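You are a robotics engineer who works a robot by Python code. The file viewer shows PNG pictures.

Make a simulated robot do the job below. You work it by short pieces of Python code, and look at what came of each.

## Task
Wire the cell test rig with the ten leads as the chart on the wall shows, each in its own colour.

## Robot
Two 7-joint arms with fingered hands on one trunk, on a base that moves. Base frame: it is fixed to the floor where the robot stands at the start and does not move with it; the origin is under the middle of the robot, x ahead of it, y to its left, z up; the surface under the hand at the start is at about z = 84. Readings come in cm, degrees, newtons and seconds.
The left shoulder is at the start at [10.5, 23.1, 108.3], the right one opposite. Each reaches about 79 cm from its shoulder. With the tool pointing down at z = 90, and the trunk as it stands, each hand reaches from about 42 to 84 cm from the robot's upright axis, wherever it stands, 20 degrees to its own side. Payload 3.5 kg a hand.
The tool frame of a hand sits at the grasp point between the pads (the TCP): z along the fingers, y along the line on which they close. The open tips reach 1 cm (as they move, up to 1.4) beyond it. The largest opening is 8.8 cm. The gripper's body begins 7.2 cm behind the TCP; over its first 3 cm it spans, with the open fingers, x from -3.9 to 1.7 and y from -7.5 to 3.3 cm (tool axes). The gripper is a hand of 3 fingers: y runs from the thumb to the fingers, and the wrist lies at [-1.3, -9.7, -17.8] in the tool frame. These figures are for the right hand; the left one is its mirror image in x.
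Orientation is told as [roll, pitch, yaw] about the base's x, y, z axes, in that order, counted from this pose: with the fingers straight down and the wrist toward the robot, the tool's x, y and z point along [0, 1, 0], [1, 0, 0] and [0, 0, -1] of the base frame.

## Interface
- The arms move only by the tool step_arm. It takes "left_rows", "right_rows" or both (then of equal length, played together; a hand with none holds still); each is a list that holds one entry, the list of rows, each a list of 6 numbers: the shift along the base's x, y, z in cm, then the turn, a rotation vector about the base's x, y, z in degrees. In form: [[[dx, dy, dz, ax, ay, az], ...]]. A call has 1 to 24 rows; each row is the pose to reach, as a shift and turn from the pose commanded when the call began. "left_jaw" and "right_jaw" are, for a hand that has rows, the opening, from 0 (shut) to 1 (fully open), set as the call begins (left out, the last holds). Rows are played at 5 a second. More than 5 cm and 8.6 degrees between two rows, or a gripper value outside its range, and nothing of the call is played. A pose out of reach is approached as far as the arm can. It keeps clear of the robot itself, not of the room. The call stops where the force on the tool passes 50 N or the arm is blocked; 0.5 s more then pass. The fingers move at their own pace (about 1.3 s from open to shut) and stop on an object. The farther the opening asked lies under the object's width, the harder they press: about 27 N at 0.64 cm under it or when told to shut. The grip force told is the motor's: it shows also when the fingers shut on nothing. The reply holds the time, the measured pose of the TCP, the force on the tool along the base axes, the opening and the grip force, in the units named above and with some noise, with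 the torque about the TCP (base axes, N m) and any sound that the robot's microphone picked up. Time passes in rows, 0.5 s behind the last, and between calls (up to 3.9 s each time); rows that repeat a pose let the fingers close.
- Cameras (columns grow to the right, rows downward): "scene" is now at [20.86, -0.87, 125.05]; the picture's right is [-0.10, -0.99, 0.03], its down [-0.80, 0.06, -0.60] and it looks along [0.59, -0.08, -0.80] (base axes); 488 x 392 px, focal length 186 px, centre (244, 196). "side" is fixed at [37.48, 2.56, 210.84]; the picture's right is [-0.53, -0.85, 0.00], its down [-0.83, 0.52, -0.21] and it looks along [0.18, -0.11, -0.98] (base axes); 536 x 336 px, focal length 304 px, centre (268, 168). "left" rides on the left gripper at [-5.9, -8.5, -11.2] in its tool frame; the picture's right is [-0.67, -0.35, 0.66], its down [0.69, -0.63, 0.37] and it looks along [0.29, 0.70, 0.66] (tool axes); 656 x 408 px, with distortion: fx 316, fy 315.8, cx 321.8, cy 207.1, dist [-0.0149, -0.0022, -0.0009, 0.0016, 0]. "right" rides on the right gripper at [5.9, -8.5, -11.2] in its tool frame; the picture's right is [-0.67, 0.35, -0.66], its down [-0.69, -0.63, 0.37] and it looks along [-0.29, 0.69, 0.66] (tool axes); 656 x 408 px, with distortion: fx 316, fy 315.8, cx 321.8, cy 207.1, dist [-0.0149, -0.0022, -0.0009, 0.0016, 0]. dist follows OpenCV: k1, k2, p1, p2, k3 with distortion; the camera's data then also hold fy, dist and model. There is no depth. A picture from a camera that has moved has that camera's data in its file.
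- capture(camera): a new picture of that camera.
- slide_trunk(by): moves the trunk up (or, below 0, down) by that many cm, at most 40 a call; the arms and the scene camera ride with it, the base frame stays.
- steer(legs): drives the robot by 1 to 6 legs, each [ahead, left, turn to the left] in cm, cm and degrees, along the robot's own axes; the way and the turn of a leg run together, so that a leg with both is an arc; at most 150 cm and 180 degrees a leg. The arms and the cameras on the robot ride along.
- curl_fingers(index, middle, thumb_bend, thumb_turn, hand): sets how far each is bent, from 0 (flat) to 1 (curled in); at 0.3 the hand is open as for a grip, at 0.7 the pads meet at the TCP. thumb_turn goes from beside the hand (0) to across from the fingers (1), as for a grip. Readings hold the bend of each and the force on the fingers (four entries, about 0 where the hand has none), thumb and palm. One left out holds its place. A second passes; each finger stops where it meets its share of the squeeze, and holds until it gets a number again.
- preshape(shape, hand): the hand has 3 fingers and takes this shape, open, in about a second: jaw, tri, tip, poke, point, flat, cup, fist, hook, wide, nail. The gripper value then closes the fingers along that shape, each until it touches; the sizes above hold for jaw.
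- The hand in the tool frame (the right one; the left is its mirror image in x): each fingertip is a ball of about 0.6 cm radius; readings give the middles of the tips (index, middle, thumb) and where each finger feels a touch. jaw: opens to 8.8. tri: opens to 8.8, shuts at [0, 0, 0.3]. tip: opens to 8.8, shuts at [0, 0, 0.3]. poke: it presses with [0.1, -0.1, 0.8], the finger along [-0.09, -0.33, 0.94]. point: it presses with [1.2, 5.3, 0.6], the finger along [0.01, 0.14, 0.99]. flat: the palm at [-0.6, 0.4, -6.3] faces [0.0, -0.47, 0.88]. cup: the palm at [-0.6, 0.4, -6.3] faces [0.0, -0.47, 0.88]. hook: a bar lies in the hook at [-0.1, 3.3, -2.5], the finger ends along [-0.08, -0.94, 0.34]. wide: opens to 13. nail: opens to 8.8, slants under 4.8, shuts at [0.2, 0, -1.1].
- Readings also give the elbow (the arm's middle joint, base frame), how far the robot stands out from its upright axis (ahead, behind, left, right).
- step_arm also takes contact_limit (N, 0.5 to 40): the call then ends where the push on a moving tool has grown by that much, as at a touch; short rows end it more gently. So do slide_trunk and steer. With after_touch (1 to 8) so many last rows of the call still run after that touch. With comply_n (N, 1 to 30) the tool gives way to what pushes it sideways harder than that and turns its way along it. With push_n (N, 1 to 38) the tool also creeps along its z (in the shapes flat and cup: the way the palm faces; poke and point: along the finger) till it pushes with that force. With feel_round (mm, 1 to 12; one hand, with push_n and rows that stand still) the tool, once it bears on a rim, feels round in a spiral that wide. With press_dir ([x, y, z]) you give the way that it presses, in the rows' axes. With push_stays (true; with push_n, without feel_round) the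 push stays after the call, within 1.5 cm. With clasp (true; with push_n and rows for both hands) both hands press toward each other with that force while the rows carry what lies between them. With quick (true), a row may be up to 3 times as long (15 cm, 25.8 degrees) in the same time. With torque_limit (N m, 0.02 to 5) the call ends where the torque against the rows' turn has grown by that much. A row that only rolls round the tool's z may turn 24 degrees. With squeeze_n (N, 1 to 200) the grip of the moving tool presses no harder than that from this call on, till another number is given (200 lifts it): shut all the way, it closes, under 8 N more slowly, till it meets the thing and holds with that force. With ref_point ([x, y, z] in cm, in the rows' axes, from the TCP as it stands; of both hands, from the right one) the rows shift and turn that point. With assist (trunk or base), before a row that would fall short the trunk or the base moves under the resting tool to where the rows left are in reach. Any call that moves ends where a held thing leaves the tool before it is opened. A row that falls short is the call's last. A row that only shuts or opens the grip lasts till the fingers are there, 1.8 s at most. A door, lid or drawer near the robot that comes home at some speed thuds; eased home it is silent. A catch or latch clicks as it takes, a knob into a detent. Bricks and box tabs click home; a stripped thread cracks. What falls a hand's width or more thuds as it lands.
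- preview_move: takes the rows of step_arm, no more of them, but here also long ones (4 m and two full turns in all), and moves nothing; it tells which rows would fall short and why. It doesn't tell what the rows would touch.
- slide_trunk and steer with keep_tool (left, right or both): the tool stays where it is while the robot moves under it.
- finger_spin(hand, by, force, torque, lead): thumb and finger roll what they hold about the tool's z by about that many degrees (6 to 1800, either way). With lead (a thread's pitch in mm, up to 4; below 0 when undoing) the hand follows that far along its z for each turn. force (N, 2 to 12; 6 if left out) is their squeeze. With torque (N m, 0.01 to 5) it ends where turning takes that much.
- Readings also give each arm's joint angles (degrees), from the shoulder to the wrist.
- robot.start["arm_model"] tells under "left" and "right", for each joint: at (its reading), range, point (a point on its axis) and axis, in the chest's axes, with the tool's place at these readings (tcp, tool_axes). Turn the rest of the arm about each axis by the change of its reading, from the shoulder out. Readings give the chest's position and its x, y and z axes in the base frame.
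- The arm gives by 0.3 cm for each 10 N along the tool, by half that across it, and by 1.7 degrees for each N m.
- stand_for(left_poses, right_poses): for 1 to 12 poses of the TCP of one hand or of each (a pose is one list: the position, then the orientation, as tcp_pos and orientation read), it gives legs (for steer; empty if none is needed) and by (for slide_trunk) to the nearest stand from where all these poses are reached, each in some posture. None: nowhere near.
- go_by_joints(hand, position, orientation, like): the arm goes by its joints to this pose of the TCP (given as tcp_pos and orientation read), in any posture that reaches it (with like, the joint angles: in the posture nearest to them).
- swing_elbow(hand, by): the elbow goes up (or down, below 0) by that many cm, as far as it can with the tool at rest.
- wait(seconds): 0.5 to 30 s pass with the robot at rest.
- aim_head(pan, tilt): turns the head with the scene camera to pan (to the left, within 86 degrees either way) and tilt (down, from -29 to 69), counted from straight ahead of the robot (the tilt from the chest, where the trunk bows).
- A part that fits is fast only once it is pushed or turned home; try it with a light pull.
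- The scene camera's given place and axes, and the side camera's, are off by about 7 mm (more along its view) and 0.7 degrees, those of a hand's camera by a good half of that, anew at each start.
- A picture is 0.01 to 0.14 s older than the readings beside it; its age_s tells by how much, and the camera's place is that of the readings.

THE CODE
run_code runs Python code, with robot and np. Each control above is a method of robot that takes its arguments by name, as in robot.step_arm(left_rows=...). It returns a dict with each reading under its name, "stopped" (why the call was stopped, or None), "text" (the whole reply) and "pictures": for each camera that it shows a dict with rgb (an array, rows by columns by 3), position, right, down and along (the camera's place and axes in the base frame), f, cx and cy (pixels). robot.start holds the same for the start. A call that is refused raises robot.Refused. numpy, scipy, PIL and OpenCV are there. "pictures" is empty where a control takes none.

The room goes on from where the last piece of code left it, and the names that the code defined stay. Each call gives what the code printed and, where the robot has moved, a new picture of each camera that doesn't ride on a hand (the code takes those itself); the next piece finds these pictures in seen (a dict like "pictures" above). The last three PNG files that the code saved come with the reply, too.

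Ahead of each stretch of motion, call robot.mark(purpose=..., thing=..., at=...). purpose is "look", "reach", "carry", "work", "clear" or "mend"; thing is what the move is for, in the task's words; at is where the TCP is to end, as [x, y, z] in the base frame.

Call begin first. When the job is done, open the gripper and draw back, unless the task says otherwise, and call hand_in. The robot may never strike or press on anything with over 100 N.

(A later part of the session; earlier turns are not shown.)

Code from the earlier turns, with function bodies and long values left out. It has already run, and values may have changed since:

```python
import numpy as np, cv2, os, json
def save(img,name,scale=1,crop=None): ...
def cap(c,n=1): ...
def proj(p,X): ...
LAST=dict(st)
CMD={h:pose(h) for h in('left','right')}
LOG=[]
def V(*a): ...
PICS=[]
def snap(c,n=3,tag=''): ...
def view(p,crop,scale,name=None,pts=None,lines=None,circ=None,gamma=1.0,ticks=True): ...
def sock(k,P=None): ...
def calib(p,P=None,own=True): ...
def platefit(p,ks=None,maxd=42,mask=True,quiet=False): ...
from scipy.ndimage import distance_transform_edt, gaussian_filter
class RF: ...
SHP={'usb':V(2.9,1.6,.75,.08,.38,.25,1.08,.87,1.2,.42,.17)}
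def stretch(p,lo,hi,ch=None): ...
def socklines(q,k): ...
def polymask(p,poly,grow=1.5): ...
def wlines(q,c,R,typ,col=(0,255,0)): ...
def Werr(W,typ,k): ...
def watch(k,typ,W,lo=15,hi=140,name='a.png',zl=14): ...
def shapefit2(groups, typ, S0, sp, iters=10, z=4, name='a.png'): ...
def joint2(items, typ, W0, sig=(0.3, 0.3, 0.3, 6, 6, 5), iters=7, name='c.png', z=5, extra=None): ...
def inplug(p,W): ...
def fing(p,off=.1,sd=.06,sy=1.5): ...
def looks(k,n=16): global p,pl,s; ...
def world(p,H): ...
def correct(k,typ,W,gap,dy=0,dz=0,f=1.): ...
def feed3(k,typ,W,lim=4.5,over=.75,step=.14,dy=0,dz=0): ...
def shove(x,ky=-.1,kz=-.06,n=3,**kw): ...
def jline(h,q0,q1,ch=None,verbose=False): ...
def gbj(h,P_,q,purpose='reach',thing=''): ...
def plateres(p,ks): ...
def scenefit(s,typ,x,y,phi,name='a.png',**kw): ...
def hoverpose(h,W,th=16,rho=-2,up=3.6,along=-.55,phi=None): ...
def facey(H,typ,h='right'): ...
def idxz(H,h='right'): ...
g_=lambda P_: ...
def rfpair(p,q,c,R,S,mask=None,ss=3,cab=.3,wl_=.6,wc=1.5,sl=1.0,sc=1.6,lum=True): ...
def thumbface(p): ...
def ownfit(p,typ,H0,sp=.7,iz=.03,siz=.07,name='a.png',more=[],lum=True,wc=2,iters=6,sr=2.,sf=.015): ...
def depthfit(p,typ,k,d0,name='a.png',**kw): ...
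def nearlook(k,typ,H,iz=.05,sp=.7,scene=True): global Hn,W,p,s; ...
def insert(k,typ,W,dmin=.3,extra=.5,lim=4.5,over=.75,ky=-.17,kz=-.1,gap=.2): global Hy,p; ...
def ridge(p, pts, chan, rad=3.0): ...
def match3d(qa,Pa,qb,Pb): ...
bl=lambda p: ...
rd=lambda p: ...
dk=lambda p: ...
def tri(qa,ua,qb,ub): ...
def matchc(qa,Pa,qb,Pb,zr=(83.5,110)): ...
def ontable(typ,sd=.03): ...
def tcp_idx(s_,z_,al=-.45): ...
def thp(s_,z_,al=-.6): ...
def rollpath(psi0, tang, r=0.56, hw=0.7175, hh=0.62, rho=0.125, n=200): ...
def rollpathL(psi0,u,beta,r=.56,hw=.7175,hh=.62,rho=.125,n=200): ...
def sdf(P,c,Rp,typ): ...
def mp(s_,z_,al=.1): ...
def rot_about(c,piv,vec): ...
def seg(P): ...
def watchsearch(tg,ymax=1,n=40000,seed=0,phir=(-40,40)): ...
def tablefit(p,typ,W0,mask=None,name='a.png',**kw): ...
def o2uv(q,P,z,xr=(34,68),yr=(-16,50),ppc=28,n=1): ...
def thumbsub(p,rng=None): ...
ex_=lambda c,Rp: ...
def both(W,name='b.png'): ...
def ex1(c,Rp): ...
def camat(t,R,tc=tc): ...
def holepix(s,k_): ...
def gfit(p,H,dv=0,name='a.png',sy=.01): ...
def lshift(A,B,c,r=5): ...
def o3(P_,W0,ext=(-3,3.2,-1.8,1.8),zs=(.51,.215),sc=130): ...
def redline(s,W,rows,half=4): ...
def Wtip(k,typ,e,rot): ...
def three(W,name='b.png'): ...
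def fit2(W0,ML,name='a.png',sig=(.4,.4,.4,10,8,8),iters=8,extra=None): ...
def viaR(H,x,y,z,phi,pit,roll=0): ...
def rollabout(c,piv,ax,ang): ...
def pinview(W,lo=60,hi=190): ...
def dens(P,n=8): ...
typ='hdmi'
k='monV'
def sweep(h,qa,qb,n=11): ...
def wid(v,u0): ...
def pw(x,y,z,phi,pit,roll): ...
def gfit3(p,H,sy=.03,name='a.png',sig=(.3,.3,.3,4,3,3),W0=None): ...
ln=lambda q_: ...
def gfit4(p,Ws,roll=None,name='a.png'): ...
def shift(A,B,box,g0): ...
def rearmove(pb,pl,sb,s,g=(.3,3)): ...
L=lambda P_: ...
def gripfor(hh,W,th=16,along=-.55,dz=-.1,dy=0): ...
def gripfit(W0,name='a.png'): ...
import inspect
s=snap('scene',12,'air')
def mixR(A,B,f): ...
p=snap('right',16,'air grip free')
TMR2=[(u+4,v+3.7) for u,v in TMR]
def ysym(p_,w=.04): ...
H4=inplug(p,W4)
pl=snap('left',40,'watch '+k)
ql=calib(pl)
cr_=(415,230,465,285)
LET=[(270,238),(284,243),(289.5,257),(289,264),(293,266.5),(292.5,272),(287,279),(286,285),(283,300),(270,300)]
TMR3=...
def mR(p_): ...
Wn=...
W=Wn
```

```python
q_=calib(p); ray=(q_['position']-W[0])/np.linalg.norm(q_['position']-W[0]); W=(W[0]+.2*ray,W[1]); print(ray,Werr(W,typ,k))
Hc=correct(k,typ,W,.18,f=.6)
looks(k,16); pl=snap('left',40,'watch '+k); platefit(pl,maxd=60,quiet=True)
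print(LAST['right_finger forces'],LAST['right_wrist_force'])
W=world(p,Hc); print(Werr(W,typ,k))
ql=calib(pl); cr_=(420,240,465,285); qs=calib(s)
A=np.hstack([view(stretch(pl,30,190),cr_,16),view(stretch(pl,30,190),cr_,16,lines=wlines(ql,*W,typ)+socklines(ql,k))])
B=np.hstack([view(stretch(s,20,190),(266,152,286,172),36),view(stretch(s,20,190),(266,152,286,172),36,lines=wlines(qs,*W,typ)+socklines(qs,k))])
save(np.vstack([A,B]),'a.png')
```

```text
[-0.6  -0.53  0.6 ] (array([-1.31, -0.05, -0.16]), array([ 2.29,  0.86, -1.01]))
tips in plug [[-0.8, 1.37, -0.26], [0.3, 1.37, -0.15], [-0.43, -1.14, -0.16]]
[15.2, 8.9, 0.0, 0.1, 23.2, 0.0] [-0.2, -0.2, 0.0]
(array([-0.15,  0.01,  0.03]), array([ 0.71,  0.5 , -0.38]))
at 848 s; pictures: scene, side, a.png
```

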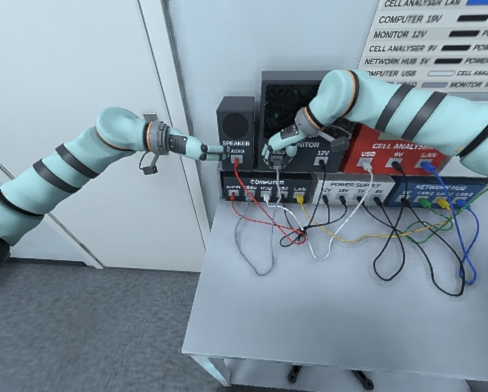

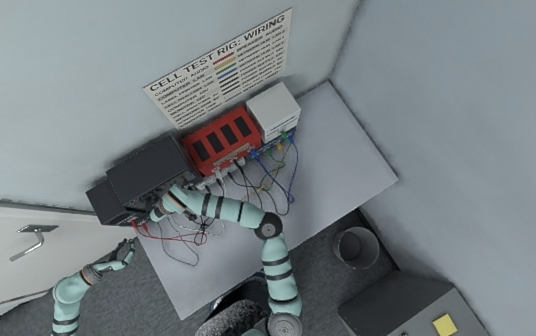

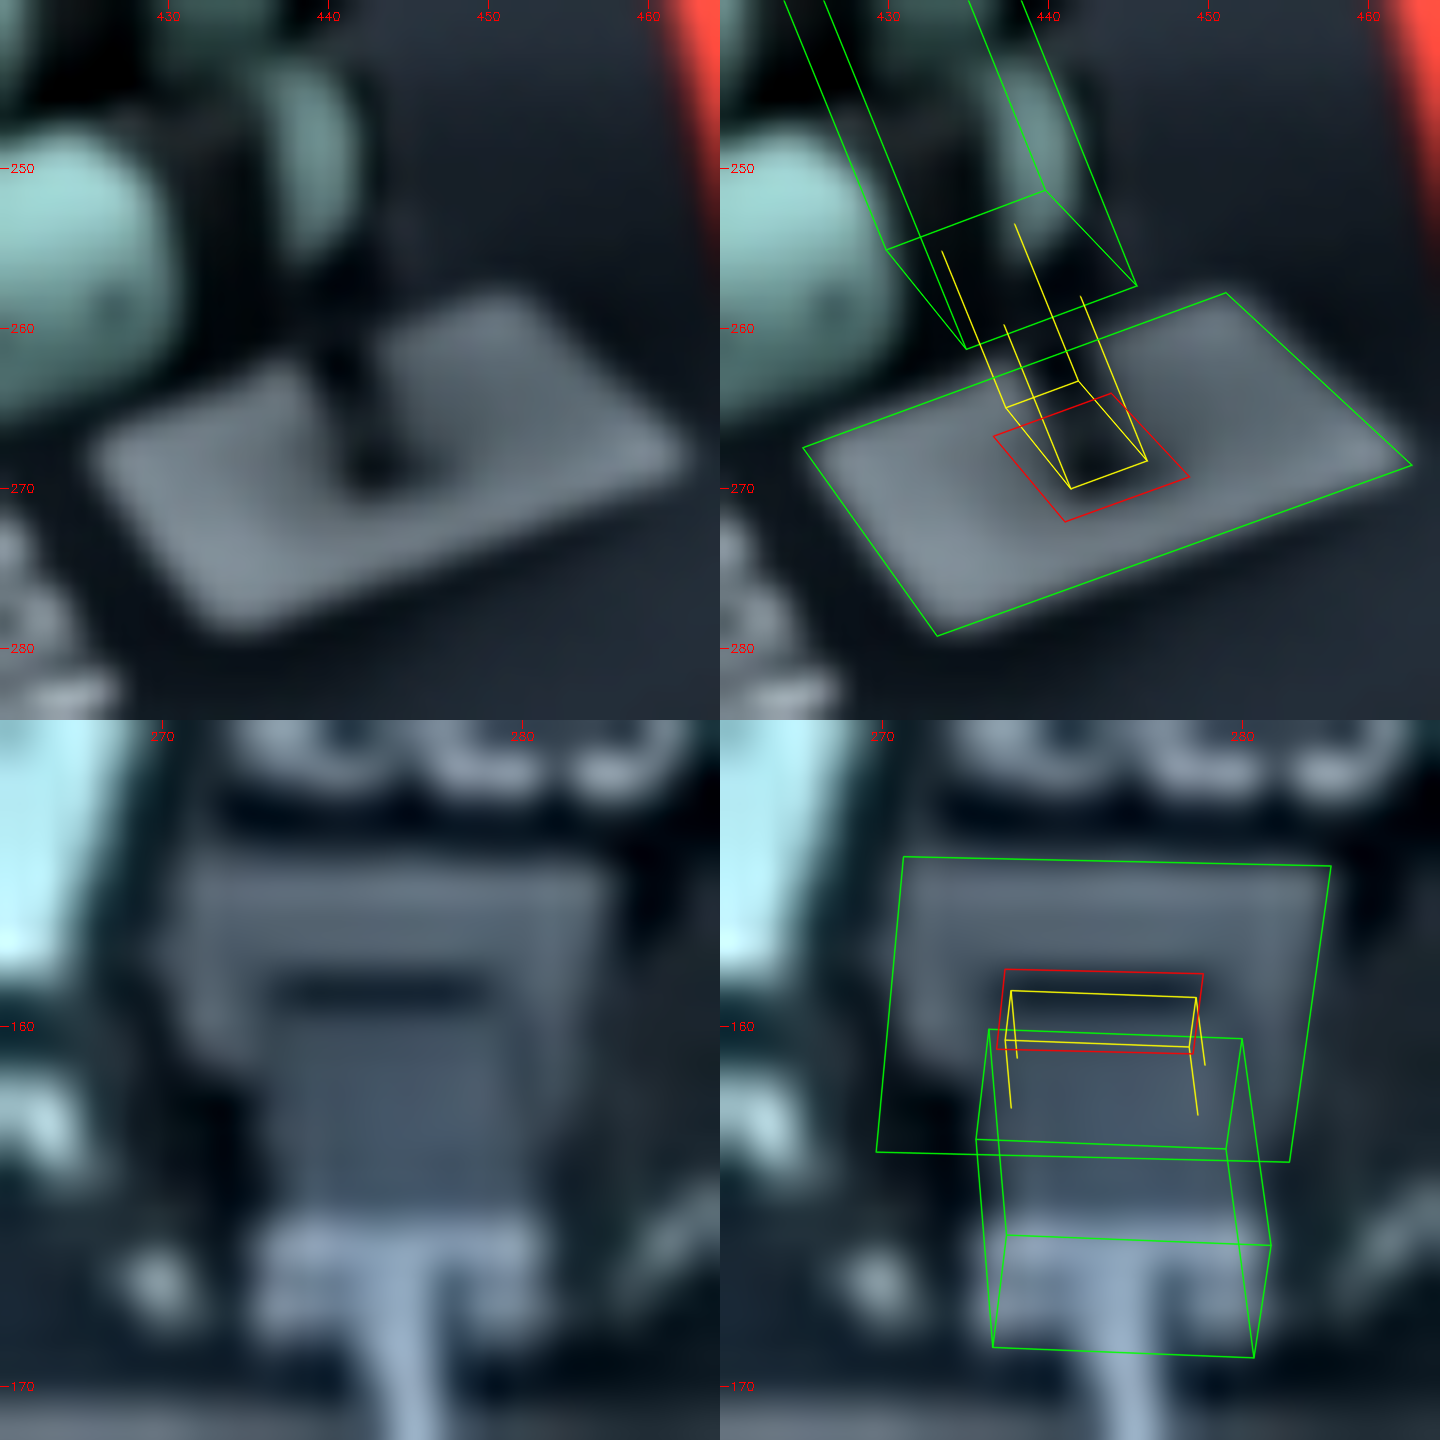

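```python
from scipy.ndimage import map_coordinates
plE=[P_ for P_ in PICS if P_['cam']=='left' and P_['tag']=='watch monV'][1]; print(plE['id'],pl['id'])
def rect(P_,xs,zs,y=0):
    q=calib(P_); G=P_['rgb'].astype(float).mean(2); X=np.array([[sock(k)+V(x,y,z) for z in zs] for x in xs]); uv=proj(q,X.reshape(-1,3))
    return map_coordinates(G,[uv[:,1],uv[:,0]],order=3).reshape(len(xs),len(zs))
xs=np.arange(-1.2,.81,.02); zs=np.arange(-1.7,1.71,.02)
A=rect(pl,xs,zs); B=rect(plE,xs,zs)
im=np.hstack([np.clip((A-30)/110,0,1),np.clip((B-30)/170,0,1)]); im=cv2.resize((im*255).astype(np.uint8),None,fx=5,fy=5,interpolation=cv2.INTER_CUBIC); im=np.dstack([im]*3)
for o in(0,len(zs)): cv2.line(im,(int((o+85.5)*5),0),(int((o+85.5)*5),500),(255,0,0),1)
cv2.line(im,(0,int(60.5*5)),(1700,int(60.5*5)),(255,0,0),1); save(im,'a.png')
def edges(pr,zs):
    g=np.gradient(pr,zs); m=abs(zs)<.6
    def pk(gg):
        gg=np.where(m,gg,0); w=np.clip(gg-.5*gg.max(),0,None); return (w*zs).sum()/w.sum()
    a,b=pk(-g),pk(g); return round(a,3),round(b,3),round((a+b)/2,3)
for x in(-.5,-.44,-.38,-.3,-.2,-.1,0,.1,.2):
    i=np.argmin(abs(xs-x)); print(x,'now',edges(A[i],zs),'empty',edges(B[i],zs) if abs(x)<.25 else '')
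# plate edges
for nm,M in(('now',A),('empty',B)):
    pr=M[np.argmin(abs(xs-.2))-5:np.argmin(abs(xs-.2))+5].mean(0); g=np.gradient(pr,zs); pk=lambda gg:(np.clip(gg-.5*gg.max(),0,None)*zs).sum()/np.clip(gg-.5*gg.max(),0,None).sum()
    print(nm,'plate',round(pk(np.where(zs<-1,g,0)),3),round(pk(np.where(zs>1,-g,0)),3))
holepix(s,k); sE=[P_ for P_ in PICS if P_['cam']=='scene' and P_['tag']=='near monV'][-2]; holepix(sE,k)
```

```text
596 600
-0.5 now (np.float64(-0.228), np.float64(0.152), np.float64(-0.038)) empty 
-0.44 now (np.float64(-0.232), np.float64(0.152), np.float64(-0.04)) empty 
-0.38 now (np.float64(-0.236), np.float64(0.152), np.float64(-0.042)) empty 
-0.3 now (np.float64(-0.244), np.float64(0.15), np.float64(-0.047)) empty 
-0.2 now (np.float64(-0.244), np.float64(0.152), np.float64(-0.046)) empty (np.float64(-0.225), np.float64(0.351), np.float64(0.063))
-0.1 now (np.float64(-0.226), np.float64(0.176), np.float64(-0.025)) empty (np.float64(-0.251), np.float64(0.31), np.float64(0.03))
0 now (np.float64(-0.208), np.float64(0.186), np.float64(-0.011)) empty (np.float64(-0.285), np.float64(0.272), np.float64(-0.006))
0.1 now (np.float64(-0.217), np.float64(0.175), np.float64(-0.021)) empty (np.float64(-0.329), np.float64(0.245), np.float64(-0.042))
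0.2 now (np.float64(-0.387), np.float64(0.171), np.float64(-0.108)) empty (np.float64(-0.363), np.float64(0.243), np.float64(-0.06))
now plate -1.456 1.267
empty plate -1.444 1.278
monV [276.04 159.6 ] rows from 157 cols from 270
[[ 54  82  85  86  86  86  87  87  89  88  86  89  74]
 [ 66  82  79  78  79  80  81  82  81  79  82  87  66]
 [ 50  82  77  60  45  44  45  45  46  59  76  82  60]
 [ 39  80  80  65  66  66  67  68  70  71  69  75  53]
 [ 35  53  68  66  71  73  74  75  77  78  66  72  55]
 [ 32  27  31  57  72  73  77  77  80  80  68  68  52]
 [ 35  29  27  60  74  73  77  78  79  78  70  56  45]
 [ 37  30  26  49  74  73  76  77  74  76  66  45  42]
 [ 47  39  29  54  84  83  82  85  84  84  80  47  43]
 [ 65  42  42  96 125 121 120 124 119 122 117  61  42]
 [119  63  44  95 108 107 125 128  92 106 105  56  46]
 [ 88  69  53 104 104 100 124 128  80 102  99  64  47]
 [ 45  42  41  63  57  65 119 132  70  62  59  36  29]
 [ 51  48  47  47  40  46  96 132  68  34  36  33  32]]
monV [275.98 159.58] rows from 157 cols from 270
[[ 42  51 104 112 113 113 114 118 117 111 113 123  98]
 [ 38  63 108 106 104 109 110 112 112 108 109 114  83]
 [ 44  78 104  78  46  45  47  48  53  87 109 115  72]
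 [ 55  99 105  73  45  41  42  44  53  96 111 113  62]
 [ 66 104 106 103 101  99 101 106 107 111 111 102  49]
 [ 60 102 101 103  89  80  86  97 100 101 108  91  39]
 [ 66  90 101  92  74  69  66  69  68  73 100  77  35]
 [ 44  38  48  61  74  75  70  71  72  73  75  40  26]
 [ 39  23  17  46  78  77  74  75  77  79  75  34  39]
 [ 47  30  21  44  80  77  75  76  79  81  77  44  41]
 [ 47  28  26  58  83  76  81  83  80  76  74  50  40]
 [ 55  45  29  53  96  89  91  95  88  83  82  48  37]
 [ 82  50  33  77 131 127 127 127 123 121 119  68  41]
 [141  73  47  99 116 113 126 116  92  99 103  61  44]]
at 848 s; pictures: a.png
```

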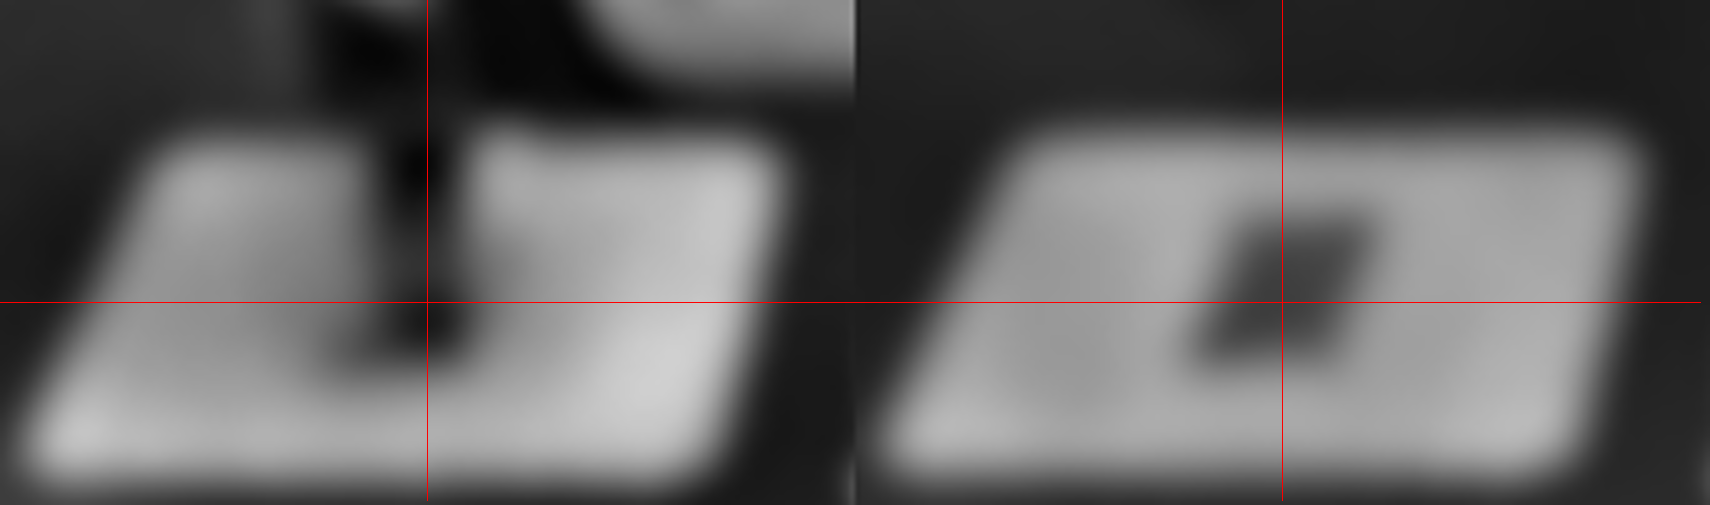

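```python
pE=[P_ for P_ in PICS if P_['cam']=='right' and P_['tag']=='near monV'][-2]
We=world(pE,Hc); print(Werr(We,typ,k),Werr(W,typ,k)); de=Werr(W,typ,k)[0]-Werr(We,typ,k)[0]; print(de)
xs=np.arange(-2.4,.61,.02); zs=np.arange(-1.2,1.21,.02)
A=rect(pl,xs,zs,.7); B=rect(plE,xs-de[0],zs-de[2],.7-de[1])
ims=[np.clip((A-28)/50,0,1),np.clip((B-40)/40,0,1),np.clip((A-28)/110,0,1)]
im=np.hstack(ims); im=cv2.resize((im*255).astype(np.uint8),None,fx=5,fy=5,interpolation=cv2.INTER_CUBIC); im=np.dstack([im]*3)
for o in range(3):
    for zz in(-.215,.215): x_=int((o*len(zs)+(zz+1.2)/.02+.5)*5); cv2.line(im,(x_,0),(x_,800),(255,0,0),1)
for xx in(0,-.5,-1,-1.5): y_=int(((xx+2.4)/.02+.5)*5); cv2.line(im,(0,y_),(1900,y_),(0,255,0),1); cv2.putText(im,str(xx),(2,y_-3),0,.5,(0,255,0),1)
save(im,'a.png')
Wn=joint2([(p,mR(p),dict(sl=1.0,wl_=.3,wc=2))],typ,W,sig=(.15,.15,.15,6,6,6),name='c.png',iters=10,z=4,extra=ysym(p,.015)); print(Werr(Wn,typ,k)); inplug(p,Wn)
```

```text
(array([-1.31, -0.05, -0.16]), array([ 2.29,  0.86, -1.01])) (array([-0.15,  0.01,  0.03]), array([ 0.71,  0.5 , -0.38]))
[1.16 0.05 0.19]
Traceback (most recent call last):
  File "code608", line 11, in <module>
    Wn=joint2([(p,mR(p),dict(sl=1.0,wl_=.3,wc=2))],typ,W,sig=(.15,.15,.15,6,6,6),name='c.png',iters=10,z=4,extra=ysym(p,.015)); print(Werr(Wn,typ,k)); inplug(p,Wn)
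  File "code244", line 5, in joint2
    for it in items: rfs+=rfpair(it[0],calib(it[0]),*un1(np.zeros(6)),it[1],**(it[2] if len(it)>2 else {}))
                          ~~~~~~^^^^^^^^^^^^^^^^^^^^^^^^^^^^^^^^^^^^^^^^^^^^^^^^^^^^^^^^^^^^^^^^^^^^^^^^^^^
  File "code285", line 6, in rfpair
    if lum: b=RF2({'rgb':np.dstack([Yl]*3)*(wl_ if not NOCH[0] else .8)},q,c,R,S,mask=mask,ss=ss,pad=11,sig=sl,cab=cab); b.dd,b.du=3,2.5; out.append(b)
              ~~~^^^^^^^^^^^^^^^^^^^^^^^^^^^^^^^^^^^^^^^^^^^^^^^^^^^^^^^^^^^^^^^^^^^^^^^^^^^^^^^^^^^^^^^^^^^^^^^^^^^^^^
  File "code92", line 30, in __init__
    s.D=ray(q,np.c_[U.ravel(),W_.ravel()]+jit).astype(np.float32); s.o=q['position']
        ~~~^^^^^^^^^^^^^^^^^^^^^^^^^^^^^^^^^^^
TypeError: 'numpy.ndarray' object is not callable
at 848 s; pictures: a.png
```

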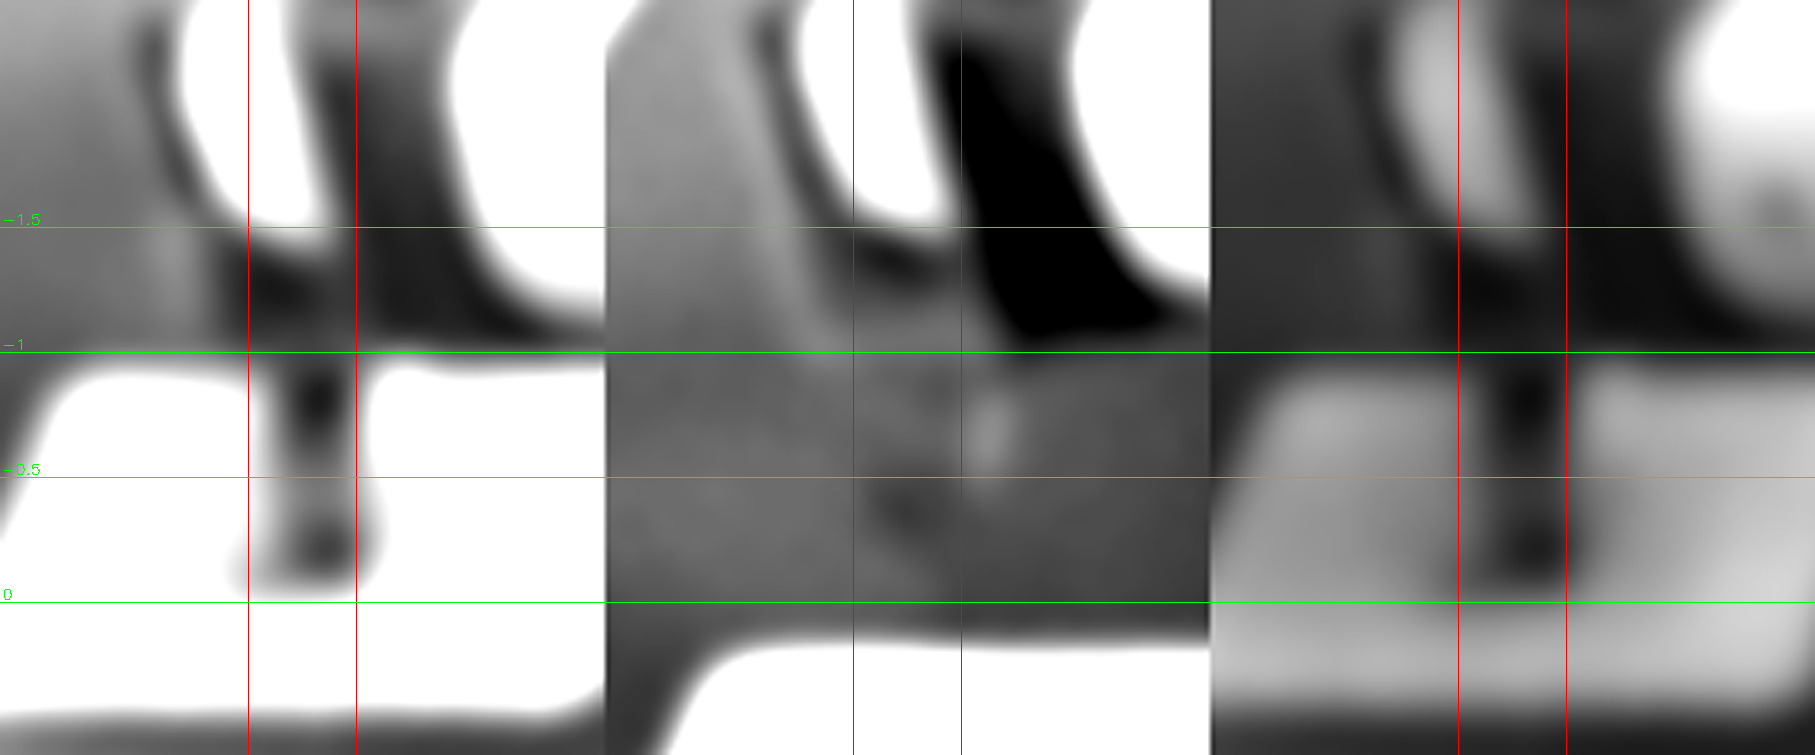

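```python
import linecache,re
src=None
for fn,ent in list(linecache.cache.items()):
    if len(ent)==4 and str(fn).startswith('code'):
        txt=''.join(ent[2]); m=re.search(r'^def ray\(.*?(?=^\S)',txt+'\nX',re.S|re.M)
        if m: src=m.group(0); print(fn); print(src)
if src: exec(src,globals())
Wn=joint2([(p,mR(p),dict(sl=1.0,wl_=.3,wc=2))],typ,W,sig=(.15,.15,.15,6,6,6),name='c.png',iters=10,z=4,extra=ysym(p,.015)); print(Werr(Wn,typ,k)); inplug(p,Wn)
```

```text
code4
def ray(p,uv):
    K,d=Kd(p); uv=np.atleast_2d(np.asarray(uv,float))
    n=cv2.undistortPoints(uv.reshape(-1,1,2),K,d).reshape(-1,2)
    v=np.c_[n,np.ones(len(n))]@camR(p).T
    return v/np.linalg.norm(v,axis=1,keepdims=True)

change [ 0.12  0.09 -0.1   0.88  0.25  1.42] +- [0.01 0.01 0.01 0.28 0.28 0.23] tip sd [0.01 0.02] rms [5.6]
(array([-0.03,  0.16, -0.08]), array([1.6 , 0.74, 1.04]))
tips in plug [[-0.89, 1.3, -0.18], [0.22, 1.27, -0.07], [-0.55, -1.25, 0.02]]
at 848 s; pictures: c.png
```

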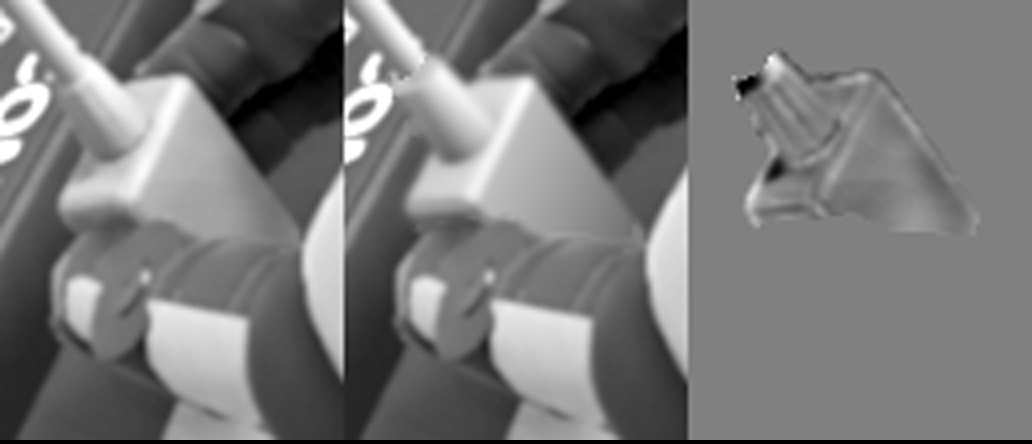

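```python
W=Wtip(k,typ,(-.15,.02,.03),(1,.6,.3)); Hc=inplug(p,W)
r=feed3(k,typ,W,lim=3.5,over=.75)
looks(k,12); W=world(p,Hc); print(Werr(W,typ,k)); watch(k,typ,W,25,150)
Wn=joint2([(p,mR(p),dict(sl=1.0,wl_=.3,wc=2))],typ,W,sig=(.15,.15,.15,6,6,6),name='c.png',iters=10,z=4,extra=ysym(p,.015)); print(Werr(Wn,typ,k)); inplug(p,Wn)
```

```text
tips in plug [[-0.79, 1.4, -0.27], [0.32, 1.38, -0.16], [-0.42, -1.15, -0.1]]
right tcp [63.32, 29.74, 100.63] [-13.9, -0.3, 90.7] F [-1.6, 0.3, -0.1] M [0.04, 0.03, -0.01] w 1.39 g 23.9 ff [15.7, 8.9, 0.0, 0.0, 23.2, 0.1]
   q [110.7, 49.4, -77.9, 71.3, -77.7, 70.7, 107.3] elbow [37.94, 1.04, 115.17] tips [[0.16, 1.29, 0.17], [-0.94, 1.27, 0.34], [-0.15, -1.27, 0.24]]
   stopped: stopped in row 6 (right hand): the force on the tool changed by as much as was asked; the commanded pose now lies on the row's line, as far along as the tool got | clock: 849.5 | right joints allow a turn about the tool's z of: [30.0, -40.0] | stopped in row 6 (right hand): the force on the tool changed by as much as was asked; the commanded pose now lies on the row's line, as far along as the tool got
depth 0.14 moved [ 0.29 -0.04 -0.19] F [-1.6, 0.3, -0.1] []
(array([ 0.23,  0.02, -0.06]), array([1.04, 0.45, 0.34]))
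(array([ 0.23,  0.02, -0.06]), array([1.04, 0.45, 0.34]))
change [ 0.08  0.1  -0.12  1.19  1.4   0.87] +- [0.01 0.01 0.01 0.27 0.28 0.22] tip sd [0.01 0.02] rms [5.2]
(array([ 0.31,  0.16, -0.23]), array([2.22, 1.84, 1.23]))
tips in plug [[-0.84, 1.3, -0.2], [0.26, 1.28, -0.07], [-0.55, -1.26, -0.1]]
at 850 s; pictures: scene, side, a.png, c.png
```

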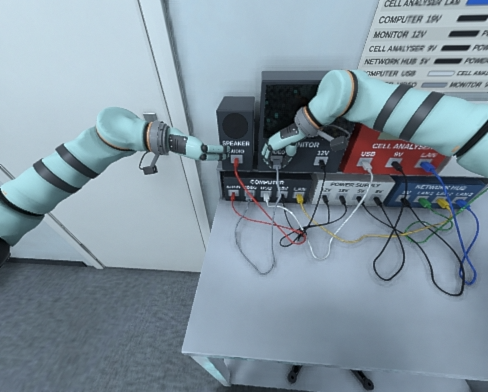

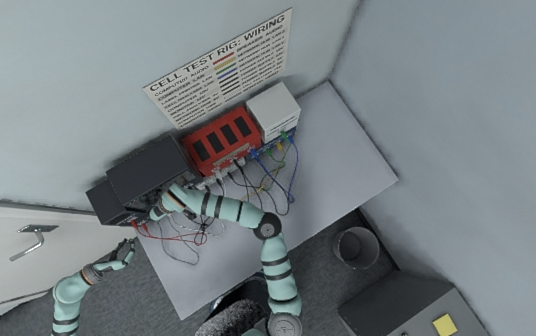

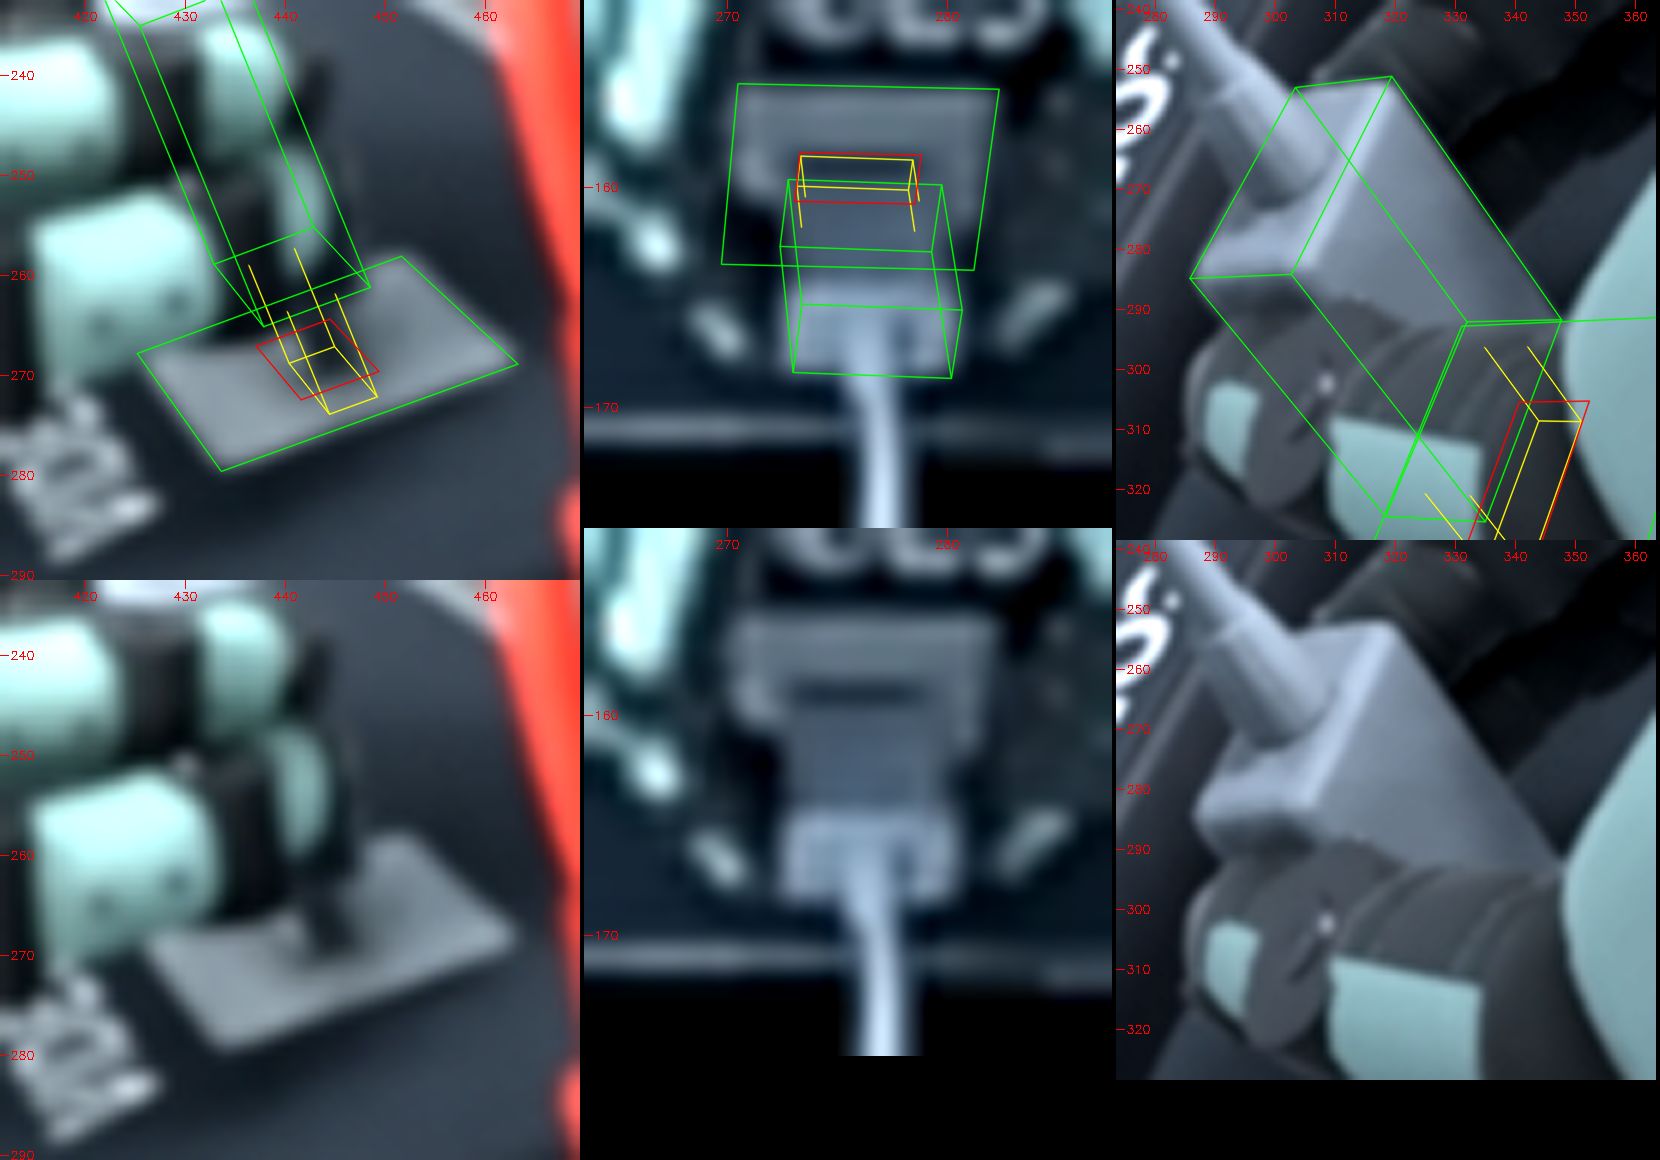

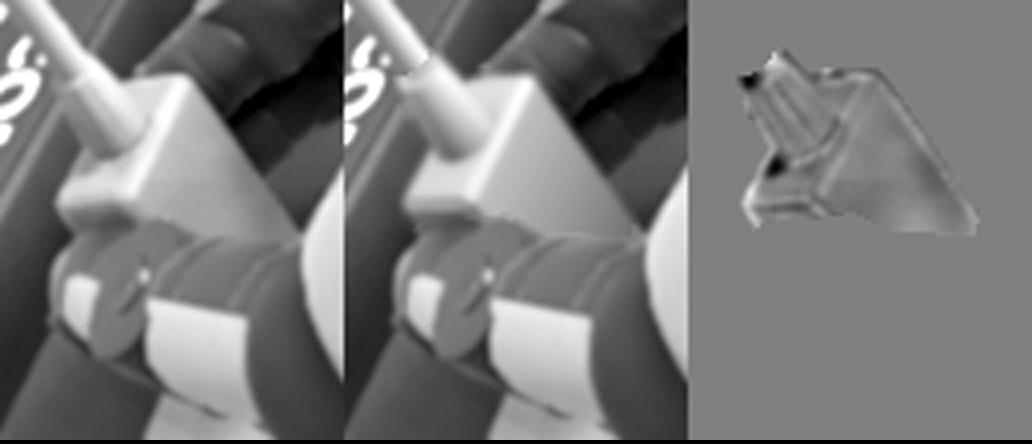

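```python
pl1=[P_ for P_ in PICS if P_['cam']=='left' and P_['id']==600][0]
pl=snap('left',48,'watch '+k); platefit(pl,maxd=60,quiet=True); s=snap('scene',40,'near '+k); platefit(s,maxd=80,mask=False,quiet=True)
xs=np.arange(-2.4,.61,.02); zs=np.arange(-1.7,1.71,.02)
A=rect(pl,xs,zs,.7); B=rect(pl1,xs,zs,.7); C=rect(plE,xs,zs,.7)
im=np.hstack([np.clip((A-25)/90,0,1)**.7,np.clip((B-25)/100,0,1)**.7,np.clip((C-25)/160,0,1)**.7]); im=cv2.resize((im*255).astype(np.uint8),None,fx=3.6,fy=3.6,interpolation=cv2.INTER_CUBIC); im=np.dstack([im]*3); im2=im.copy()
for o in range(3):
    for zz in(-.28,.28): x_=int((o*len(zs)+(zz+1.7)/.02+.5)*3.6); cv2.line(im,(x_,0),(x_,800),(255,0,0),1)
for xx in(0,-.5,-1,-1.5): y_=int(((xx+2.4)/.02+.5)*3.6); cv2.line(im,(0,y_),(1900,y_),(0,255,0),1); cv2.putText(im,str(xx),(2,y_-3),0,.5,(0,255,0),1)
save(np.vstack([im,im2]),'a.png')
for x in(-.8,-.7,-.6,-.5,-.4,-.3,-.2,-.1):
    i=np.argmin(abs(xs-x)); print(x,'now',np.round(edges(A[i],zs),2),'before',np.round(edges(B[i],zs),2),'empty',np.round(edges(C[i],zs),2))
holepix(s,k)
for P_ in PICS:
    if P_['cam']=='scene' and 'cV' in P_['tag']: print(P_['id'],P_['tag'])
```

```text
-0.8 now [-0.51 -0.02 -0.27] before [-0.12  0.25  0.06] empty [-0.09 -0.58 -0.34]
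-0.7 now [-0.5  0.1 -0.2] before [-0.13  0.25  0.06] empty [-0.12  0.5   0.19]
-0.6 now [-0.34  0.16 -0.09] before [-0.14  0.24  0.05] empty [-0.11  0.47  0.18]
-0.5 now [-0.24  0.16 -0.04] before [-0.14  0.24  0.05] empty [-0.12  0.45  0.16]
-0.4 now [-0.23  0.15 -0.04] before [-0.13  0.26  0.07] empty [-0.14  0.41  0.13]
-0.3 now [-0.23  0.16 -0.04] before [-0.11  0.28  0.09] empty [-0.18  0.37  0.1 ]
-0.2 now [-0.24  0.19 -0.02] before [-0.1   0.27  0.08] empty [-0.22  0.34  0.06]
-0.1 now [-0.27  0.31  0.02] before [-0.26  0.26  0.  ] empty [-0.25  0.33  0.04]
monV [275.94 159.61] rows from 157 cols from 270
[[ 69  91  90  89  92  92  90  89  90  90  88  86  63]
 [ 60  91  89  82  83  85  84  83  84  83  83  82  60]
 [ 63 103  88  66  55  54  54  54  57  67  79  84  56]
 [ 48  86  91  74  72  72  72  73  75  75  77  78  50]
 [ 33  40  52  72  76  75  76  77  79  78  74  78  46]
 [ 34  27  27  66  76  77  79  80  82  81  67  53  41]
 [ 39  32  29  64  76  79  80  79  79  81  57  37  39]
 [ 49  38  33  63  81  83  86  82  84  85  67  39  38]
 [ 56  39  42  96 118 116 116 114 112 103  91  45  34]
 [ 92  48  49 109 114 111 120 114  96 110 104  51  49]
 [124  72  54 111 111 111 128 119  83 107  96  51  52]
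 [ 65  58  58  95  99  97 131 126  91 105  80  38  32]
 [ 38  41  40  46  45  61 125 124  65  46  38  31  32]
 [ 52  49  47  45  42  45  92 128  61  33  40  40  38]]
418 near cV
422 near cV
424 near cV
426 fed cV
428 home cV
at 850 s; pictures: a.png
```

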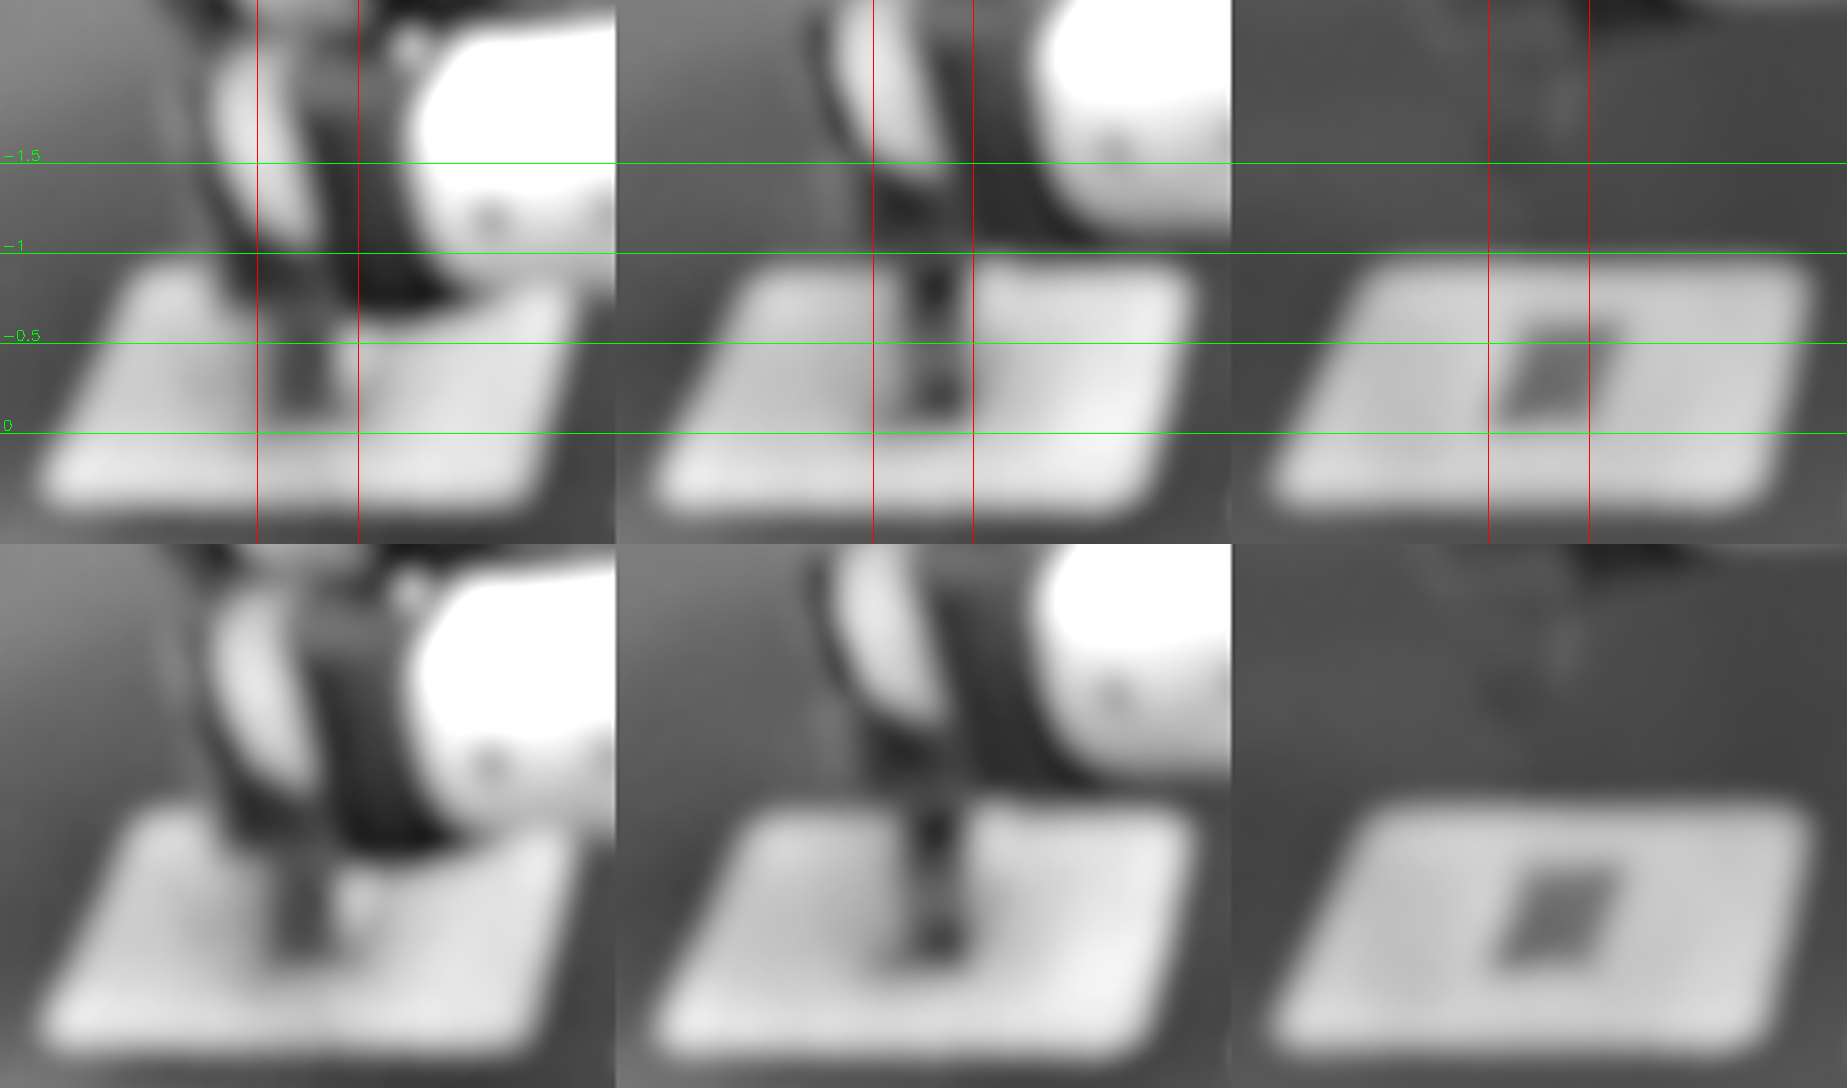

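```python
print(type(LOG),len(LOG)); print(type(LOG[-1]), LOG[-1].keys() if hasattr(LOG[-1],'keys') else str(LOG[-1])[:300])
for P_ in PICS:
    if 'cV' in P_['tag'] or ('monV' in P_['tag'] and P_['cam']!='scene'):
        st=P_['state']; print(P_['id'],P_['cam'],P_['tag'],st['clock'],st['left_tcp_pos'],st['left_wrist_force'],st['right_tcp_pos'],st['right_wrist_force'])
```

```text
<class 'list'> 345
<class 'dict'> dict_keys(['stopped', 'text', 'clock', 'left_tcp_pos', 'left_orientation', 'left_wrist_force', 'left_moment', 'left_gripper_width', 'left_gripper_force', 'left_shape', 'left_bend', 'left_finger forces', 'left_fingertips', 'left_joint angles', 'left_elbow', 'right_tcp_pos', 'right_orientation', 'right_wrist_force', 'right_moment', 'right_gripper_width', 'right_gripper_force', 'right_shape', 'right_bend', 'right_finger forces', 'right_fingertips', 'right_touch', 'right_joint angles', 'right_elbow', "right joints allow a turn about the tool's z of", 'trunk travel left (down, up)', 'robot x, y, heading', 'stands out', 'chest position', 'chest axes', 'head pan, tilt', 'stopped in row 6 (right hand)'])
417 left near cV 667.0 [62.51, 36.99, 88.53] [0.8, -0.3, 0.2] [43.95, 0.71, 102.22] [-0.4, 0.5, 0.7]
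418 scene near cV 667.0 [62.51, 36.99, 88.53] [0.8, -0.3, 0.2] [43.95, 0.71, 102.22] [-0.4, 0.5, 0.7]
419 right watch cV 667.0 [62.51, 36.99, 88.53] [0.8, -0.3, 0.2] [43.95, 0.71, 102.22] [-0.4, 0.5, 0.7]
421 left near cV 668.1 [62.62, 36.45, 88.41] [-0.1, 0.6, -0.9] [43.97, 0.71, 102.21] [0.4, 0.1, -0.8]
422 scene near cV 668.1 [62.62, 36.45, 88.41] [-0.1, 0.6, -0.9] [43.97, 0.71, 102.21] [0.4, 0.1, -0.8]
423 left near cV 668.9 [62.8, 36.63, 88.6] [0.5, 0.0, -0.2] [43.97, 0.7, 102.2] [0.1, 0.1, 1.1]
424 scene near cV 668.9 [62.8, 36.63, 88.6] [0.5, 0.0, -0.2] [43.97, 0.7, 102.2] [0.1, 0.1, 1.1]
425 left fed cV 670.9 [63.22, 36.7, 88.48] [-1.5, 1.9, -0.9] [43.95, 0.72, 102.22] [-1.1, 0.0, 0.4]
426 scene fed cV 670.9 [63.22, 36.7, 88.48] [-1.5, 1.9, -0.9] [43.95, 0.72, 102.22] [-1.1, 0.0, 0.4]
427 left home cV 671.9 [64.25, 36.55, 88.63] [-14.4, -1.6, 1.3] [43.89, 0.79, 102.32] [0.3, -0.5, -0.7]
428 scene home cV 671.9 [64.25, 36.55, 88.63] [-14.4, -1.6, 1.3] [43.89, 0.79, 102.32] [0.3, -0.5, -0.7]
538 right empty monV 808.6 [37.82, 11.79, 85.03] [-0.4, 0.7, 6.3] [59.22, 9.41, 108.55] [-0.4, 0.6, 0.1]
539 left near monV 812.8 [62.47, 29.83, 100.56] [-0.7, 1.1, -0.2] [59.23, 9.39, 108.56] [0.1, -0.2, 0.9]
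541 right watch monV 812.8 [62.47, 29.83, 100.56] [-0.7, 1.1, -0.2] [59.23, 9.39, 108.56] [0.1, -0.2, 0.9]
542 left near monV 812.8 [62.47, 29.83, 100.56] [-0.7, 1.1, -0.2] [59.23, 9.39, 108.56] [0.1, -0.2, 0.9]
543 left near monV 814.1 [63.02, 29.64, 101.11] [-0.3, 0.2, -0.1] [59.24, 9.39, 108.55] [-0.3, -0.5, 0.0]
545 right watch monV 814.1 [63.02, 29.64, 101.11] [-0.3, 0.2, -0.1] [59.24, 9.39, 108.55] [-0.3, -0.5, 0.0]
546 left near monV 816.0 [63.47, 29.65, 101.09] [-3.3, 0.8, -0.2] [59.21, 9.4, 108.56] [0.4, -0.7, -0.5]
548 right watch monV 816.0 [63.47, 29.65, 101.09] [-3.3, 0.8, -0.2] [59.21, 9.4, 108.56] [0.4, -0.7, -0.5]
549 left near monV 816.0 [63.47, 29.65, 101.09] [-3.3, 0.8, -0.2] [59.21, 9.4, 108.56] [0.4, -0.7, -0.5]
551 right watch monV 816.0 [63.47, 29.65, 101.09] [-3.3, 0.8, -0.2] [59.21, 9.4, 108.56] [0.4, -0.7, -0.5]
552 left near monV 817.3 [63.68, 29.69, 100.88] [0.0, -0.6, 0.1] [59.42, 9.53, 108.43] [-0.2, 0.1, -0.6]
554 right watch monV 817.3 [63.68, 29.69, 100.88] [0.0, -0.6, 0.1] [59.42, 9.53, 108.43] [-0.2, 0.1, -0.6]
593 right near monV 847.0 [58.94, 42.88, 106.67] [0.7, -0.3, -0.8] [61.71, 29.61, 100.38] [0.3, -0.7, -0.9]
595 left watch monV 847.0 [58.94, 42.88, 106.67] [0.7, -0.3, -0.8] [61.71, 29.61, 100.38] [0.3, -0.7, -0.9]
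596 left watch monV 847.0 [58.94, 42.88, 106.67] [0.7, -0.3, -0.8] [61.71, 29.61, 100.38] [0.3, -0.7, -0.9]
597 right near monV 847.9 [58.94, 42.91, 106.67] [-0.3, 0.4, 1.6] [63.03, 29.78, 100.82] [-0.2, -0.2, 0.0]
599 left watch monV 847.9 [58.94, 42.91, 106.67] [-0.3, 0.4, 1.6] [63.03, 29.78, 100.82] [-0.2, -0.2, 0.0]
600 left watch monV 847.9 [58.94, 42.91, 106.67] [-0.3, 0.4, 1.6] [63.03, 29.78, 100.82] [-0.2, -0.2, 0.0]
601 right near monV 849.5 [58.91, 42.9, 106.69] [-0.5, 0.1, -0.7] [63.32, 29.74, 100.63] [-1.6, 0.3, -0.1]
603 left watch monV 849.5 [58.91, 42.9, 106.69] [-0.5, 0.1, -0.7] [63.32, 29.74, 100.63] [-1.6, 0.3, -0.1]
604 left watch monV 849.5 [58.91, 42.9, 106.69] [-0.5, 0.1, -0.7] [63.32, 29.74, 100.63] [-1.6, 0.3, -0.1]
at 850 s; pictures: none, as the robot has not moved
```

```python
for i,l in enumerate(LOG):
    t=l.get('text','')
    if 'feel' in t or 'felt' in t or 'spiral' in t: print(i,l['clock'],[x for x in t.split('\n') if 'feel' in x or 'felt' in x or 'spiral' in x])
print(CMD['right'][0],LOG[-2]['right_tcp_pos'])
for i,l in enumerate(LOG):
    if 666<l['clock']<675: print(i,l['clock'],l['left_tcp_pos'],l['left_orientation'],l['left_wrist_force'],[x for x in l['text'].split('\n') if 'heard' in x or 'stopped' in x])
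print([(P_['id'],P_['cam'],P_['tag']) for P_ in PICS if 560<=P_['id']<=590])
```

```text
[ 63.32  29.74 100.63] [63.03, 29.78, 100.82]
274 667.0 [62.51, 36.99, 88.53] [14.0, -1.6, -91.5] [0.8, -0.3, 0.2] []
275 668.1 [62.62, 36.45, 88.41] [13.9, 2.6, -91.1] [-0.1, 0.6, -0.9] []
276 668.9 [62.8, 36.63, 88.6] [14.9, 3.4, -91.0] [0.5, 0.0, -0.2] []
277 670.9 [63.22, 36.7, 88.48] [15.2, 3.4, -91.1] [-1.5, 1.9, -0.9] ["stopped in row 7 (left hand): the force on the tool changed by as much as was asked; the commanded pose now lies on the row's line, as far along as the tool got"]
278 671.9 [64.25, 36.55, 88.63] [14.9, 3.3, -91.2] [-14.4, -1.6, 1.3] ['heard: snap']
279 672.8 [63.76, 36.78, 88.46] [15.3, 3.4, -90.8] [4.7, 1.9, -0.1] []
[(560, 'left', ''), (561, 'right', ''), (562, 'scene', ''), (563, 'left', ''), (564, 'right', ''), (565, 'scene', ''), (566, 'left', ''), (567, 'right', ''), (568, 'scene', ''), (569, 'left', ''), (570, 'right', ''), (571, 'scene', ''), (572, 'left', ''), (573, 'right', ''), (574, 'scene', ''), (575, 'right', ''), (576, 'left', ''), (577, 'scene', ''), (578, 'right', ''), (579, 'left', ''), (580, 'right', ''), (581, 'left', ''), (582, 'right', ''), (583, 'left', ''), (584, 'right', ''), (585, 'left', ''), (586, 'right', 'air grip'), (587, 'left', 'air grip'), (588, 'scene', 'air'), (589, 'side', 'air'), (590, 'left', 'released')]
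at 850 s; pictures: none, as the robot has not moved
```

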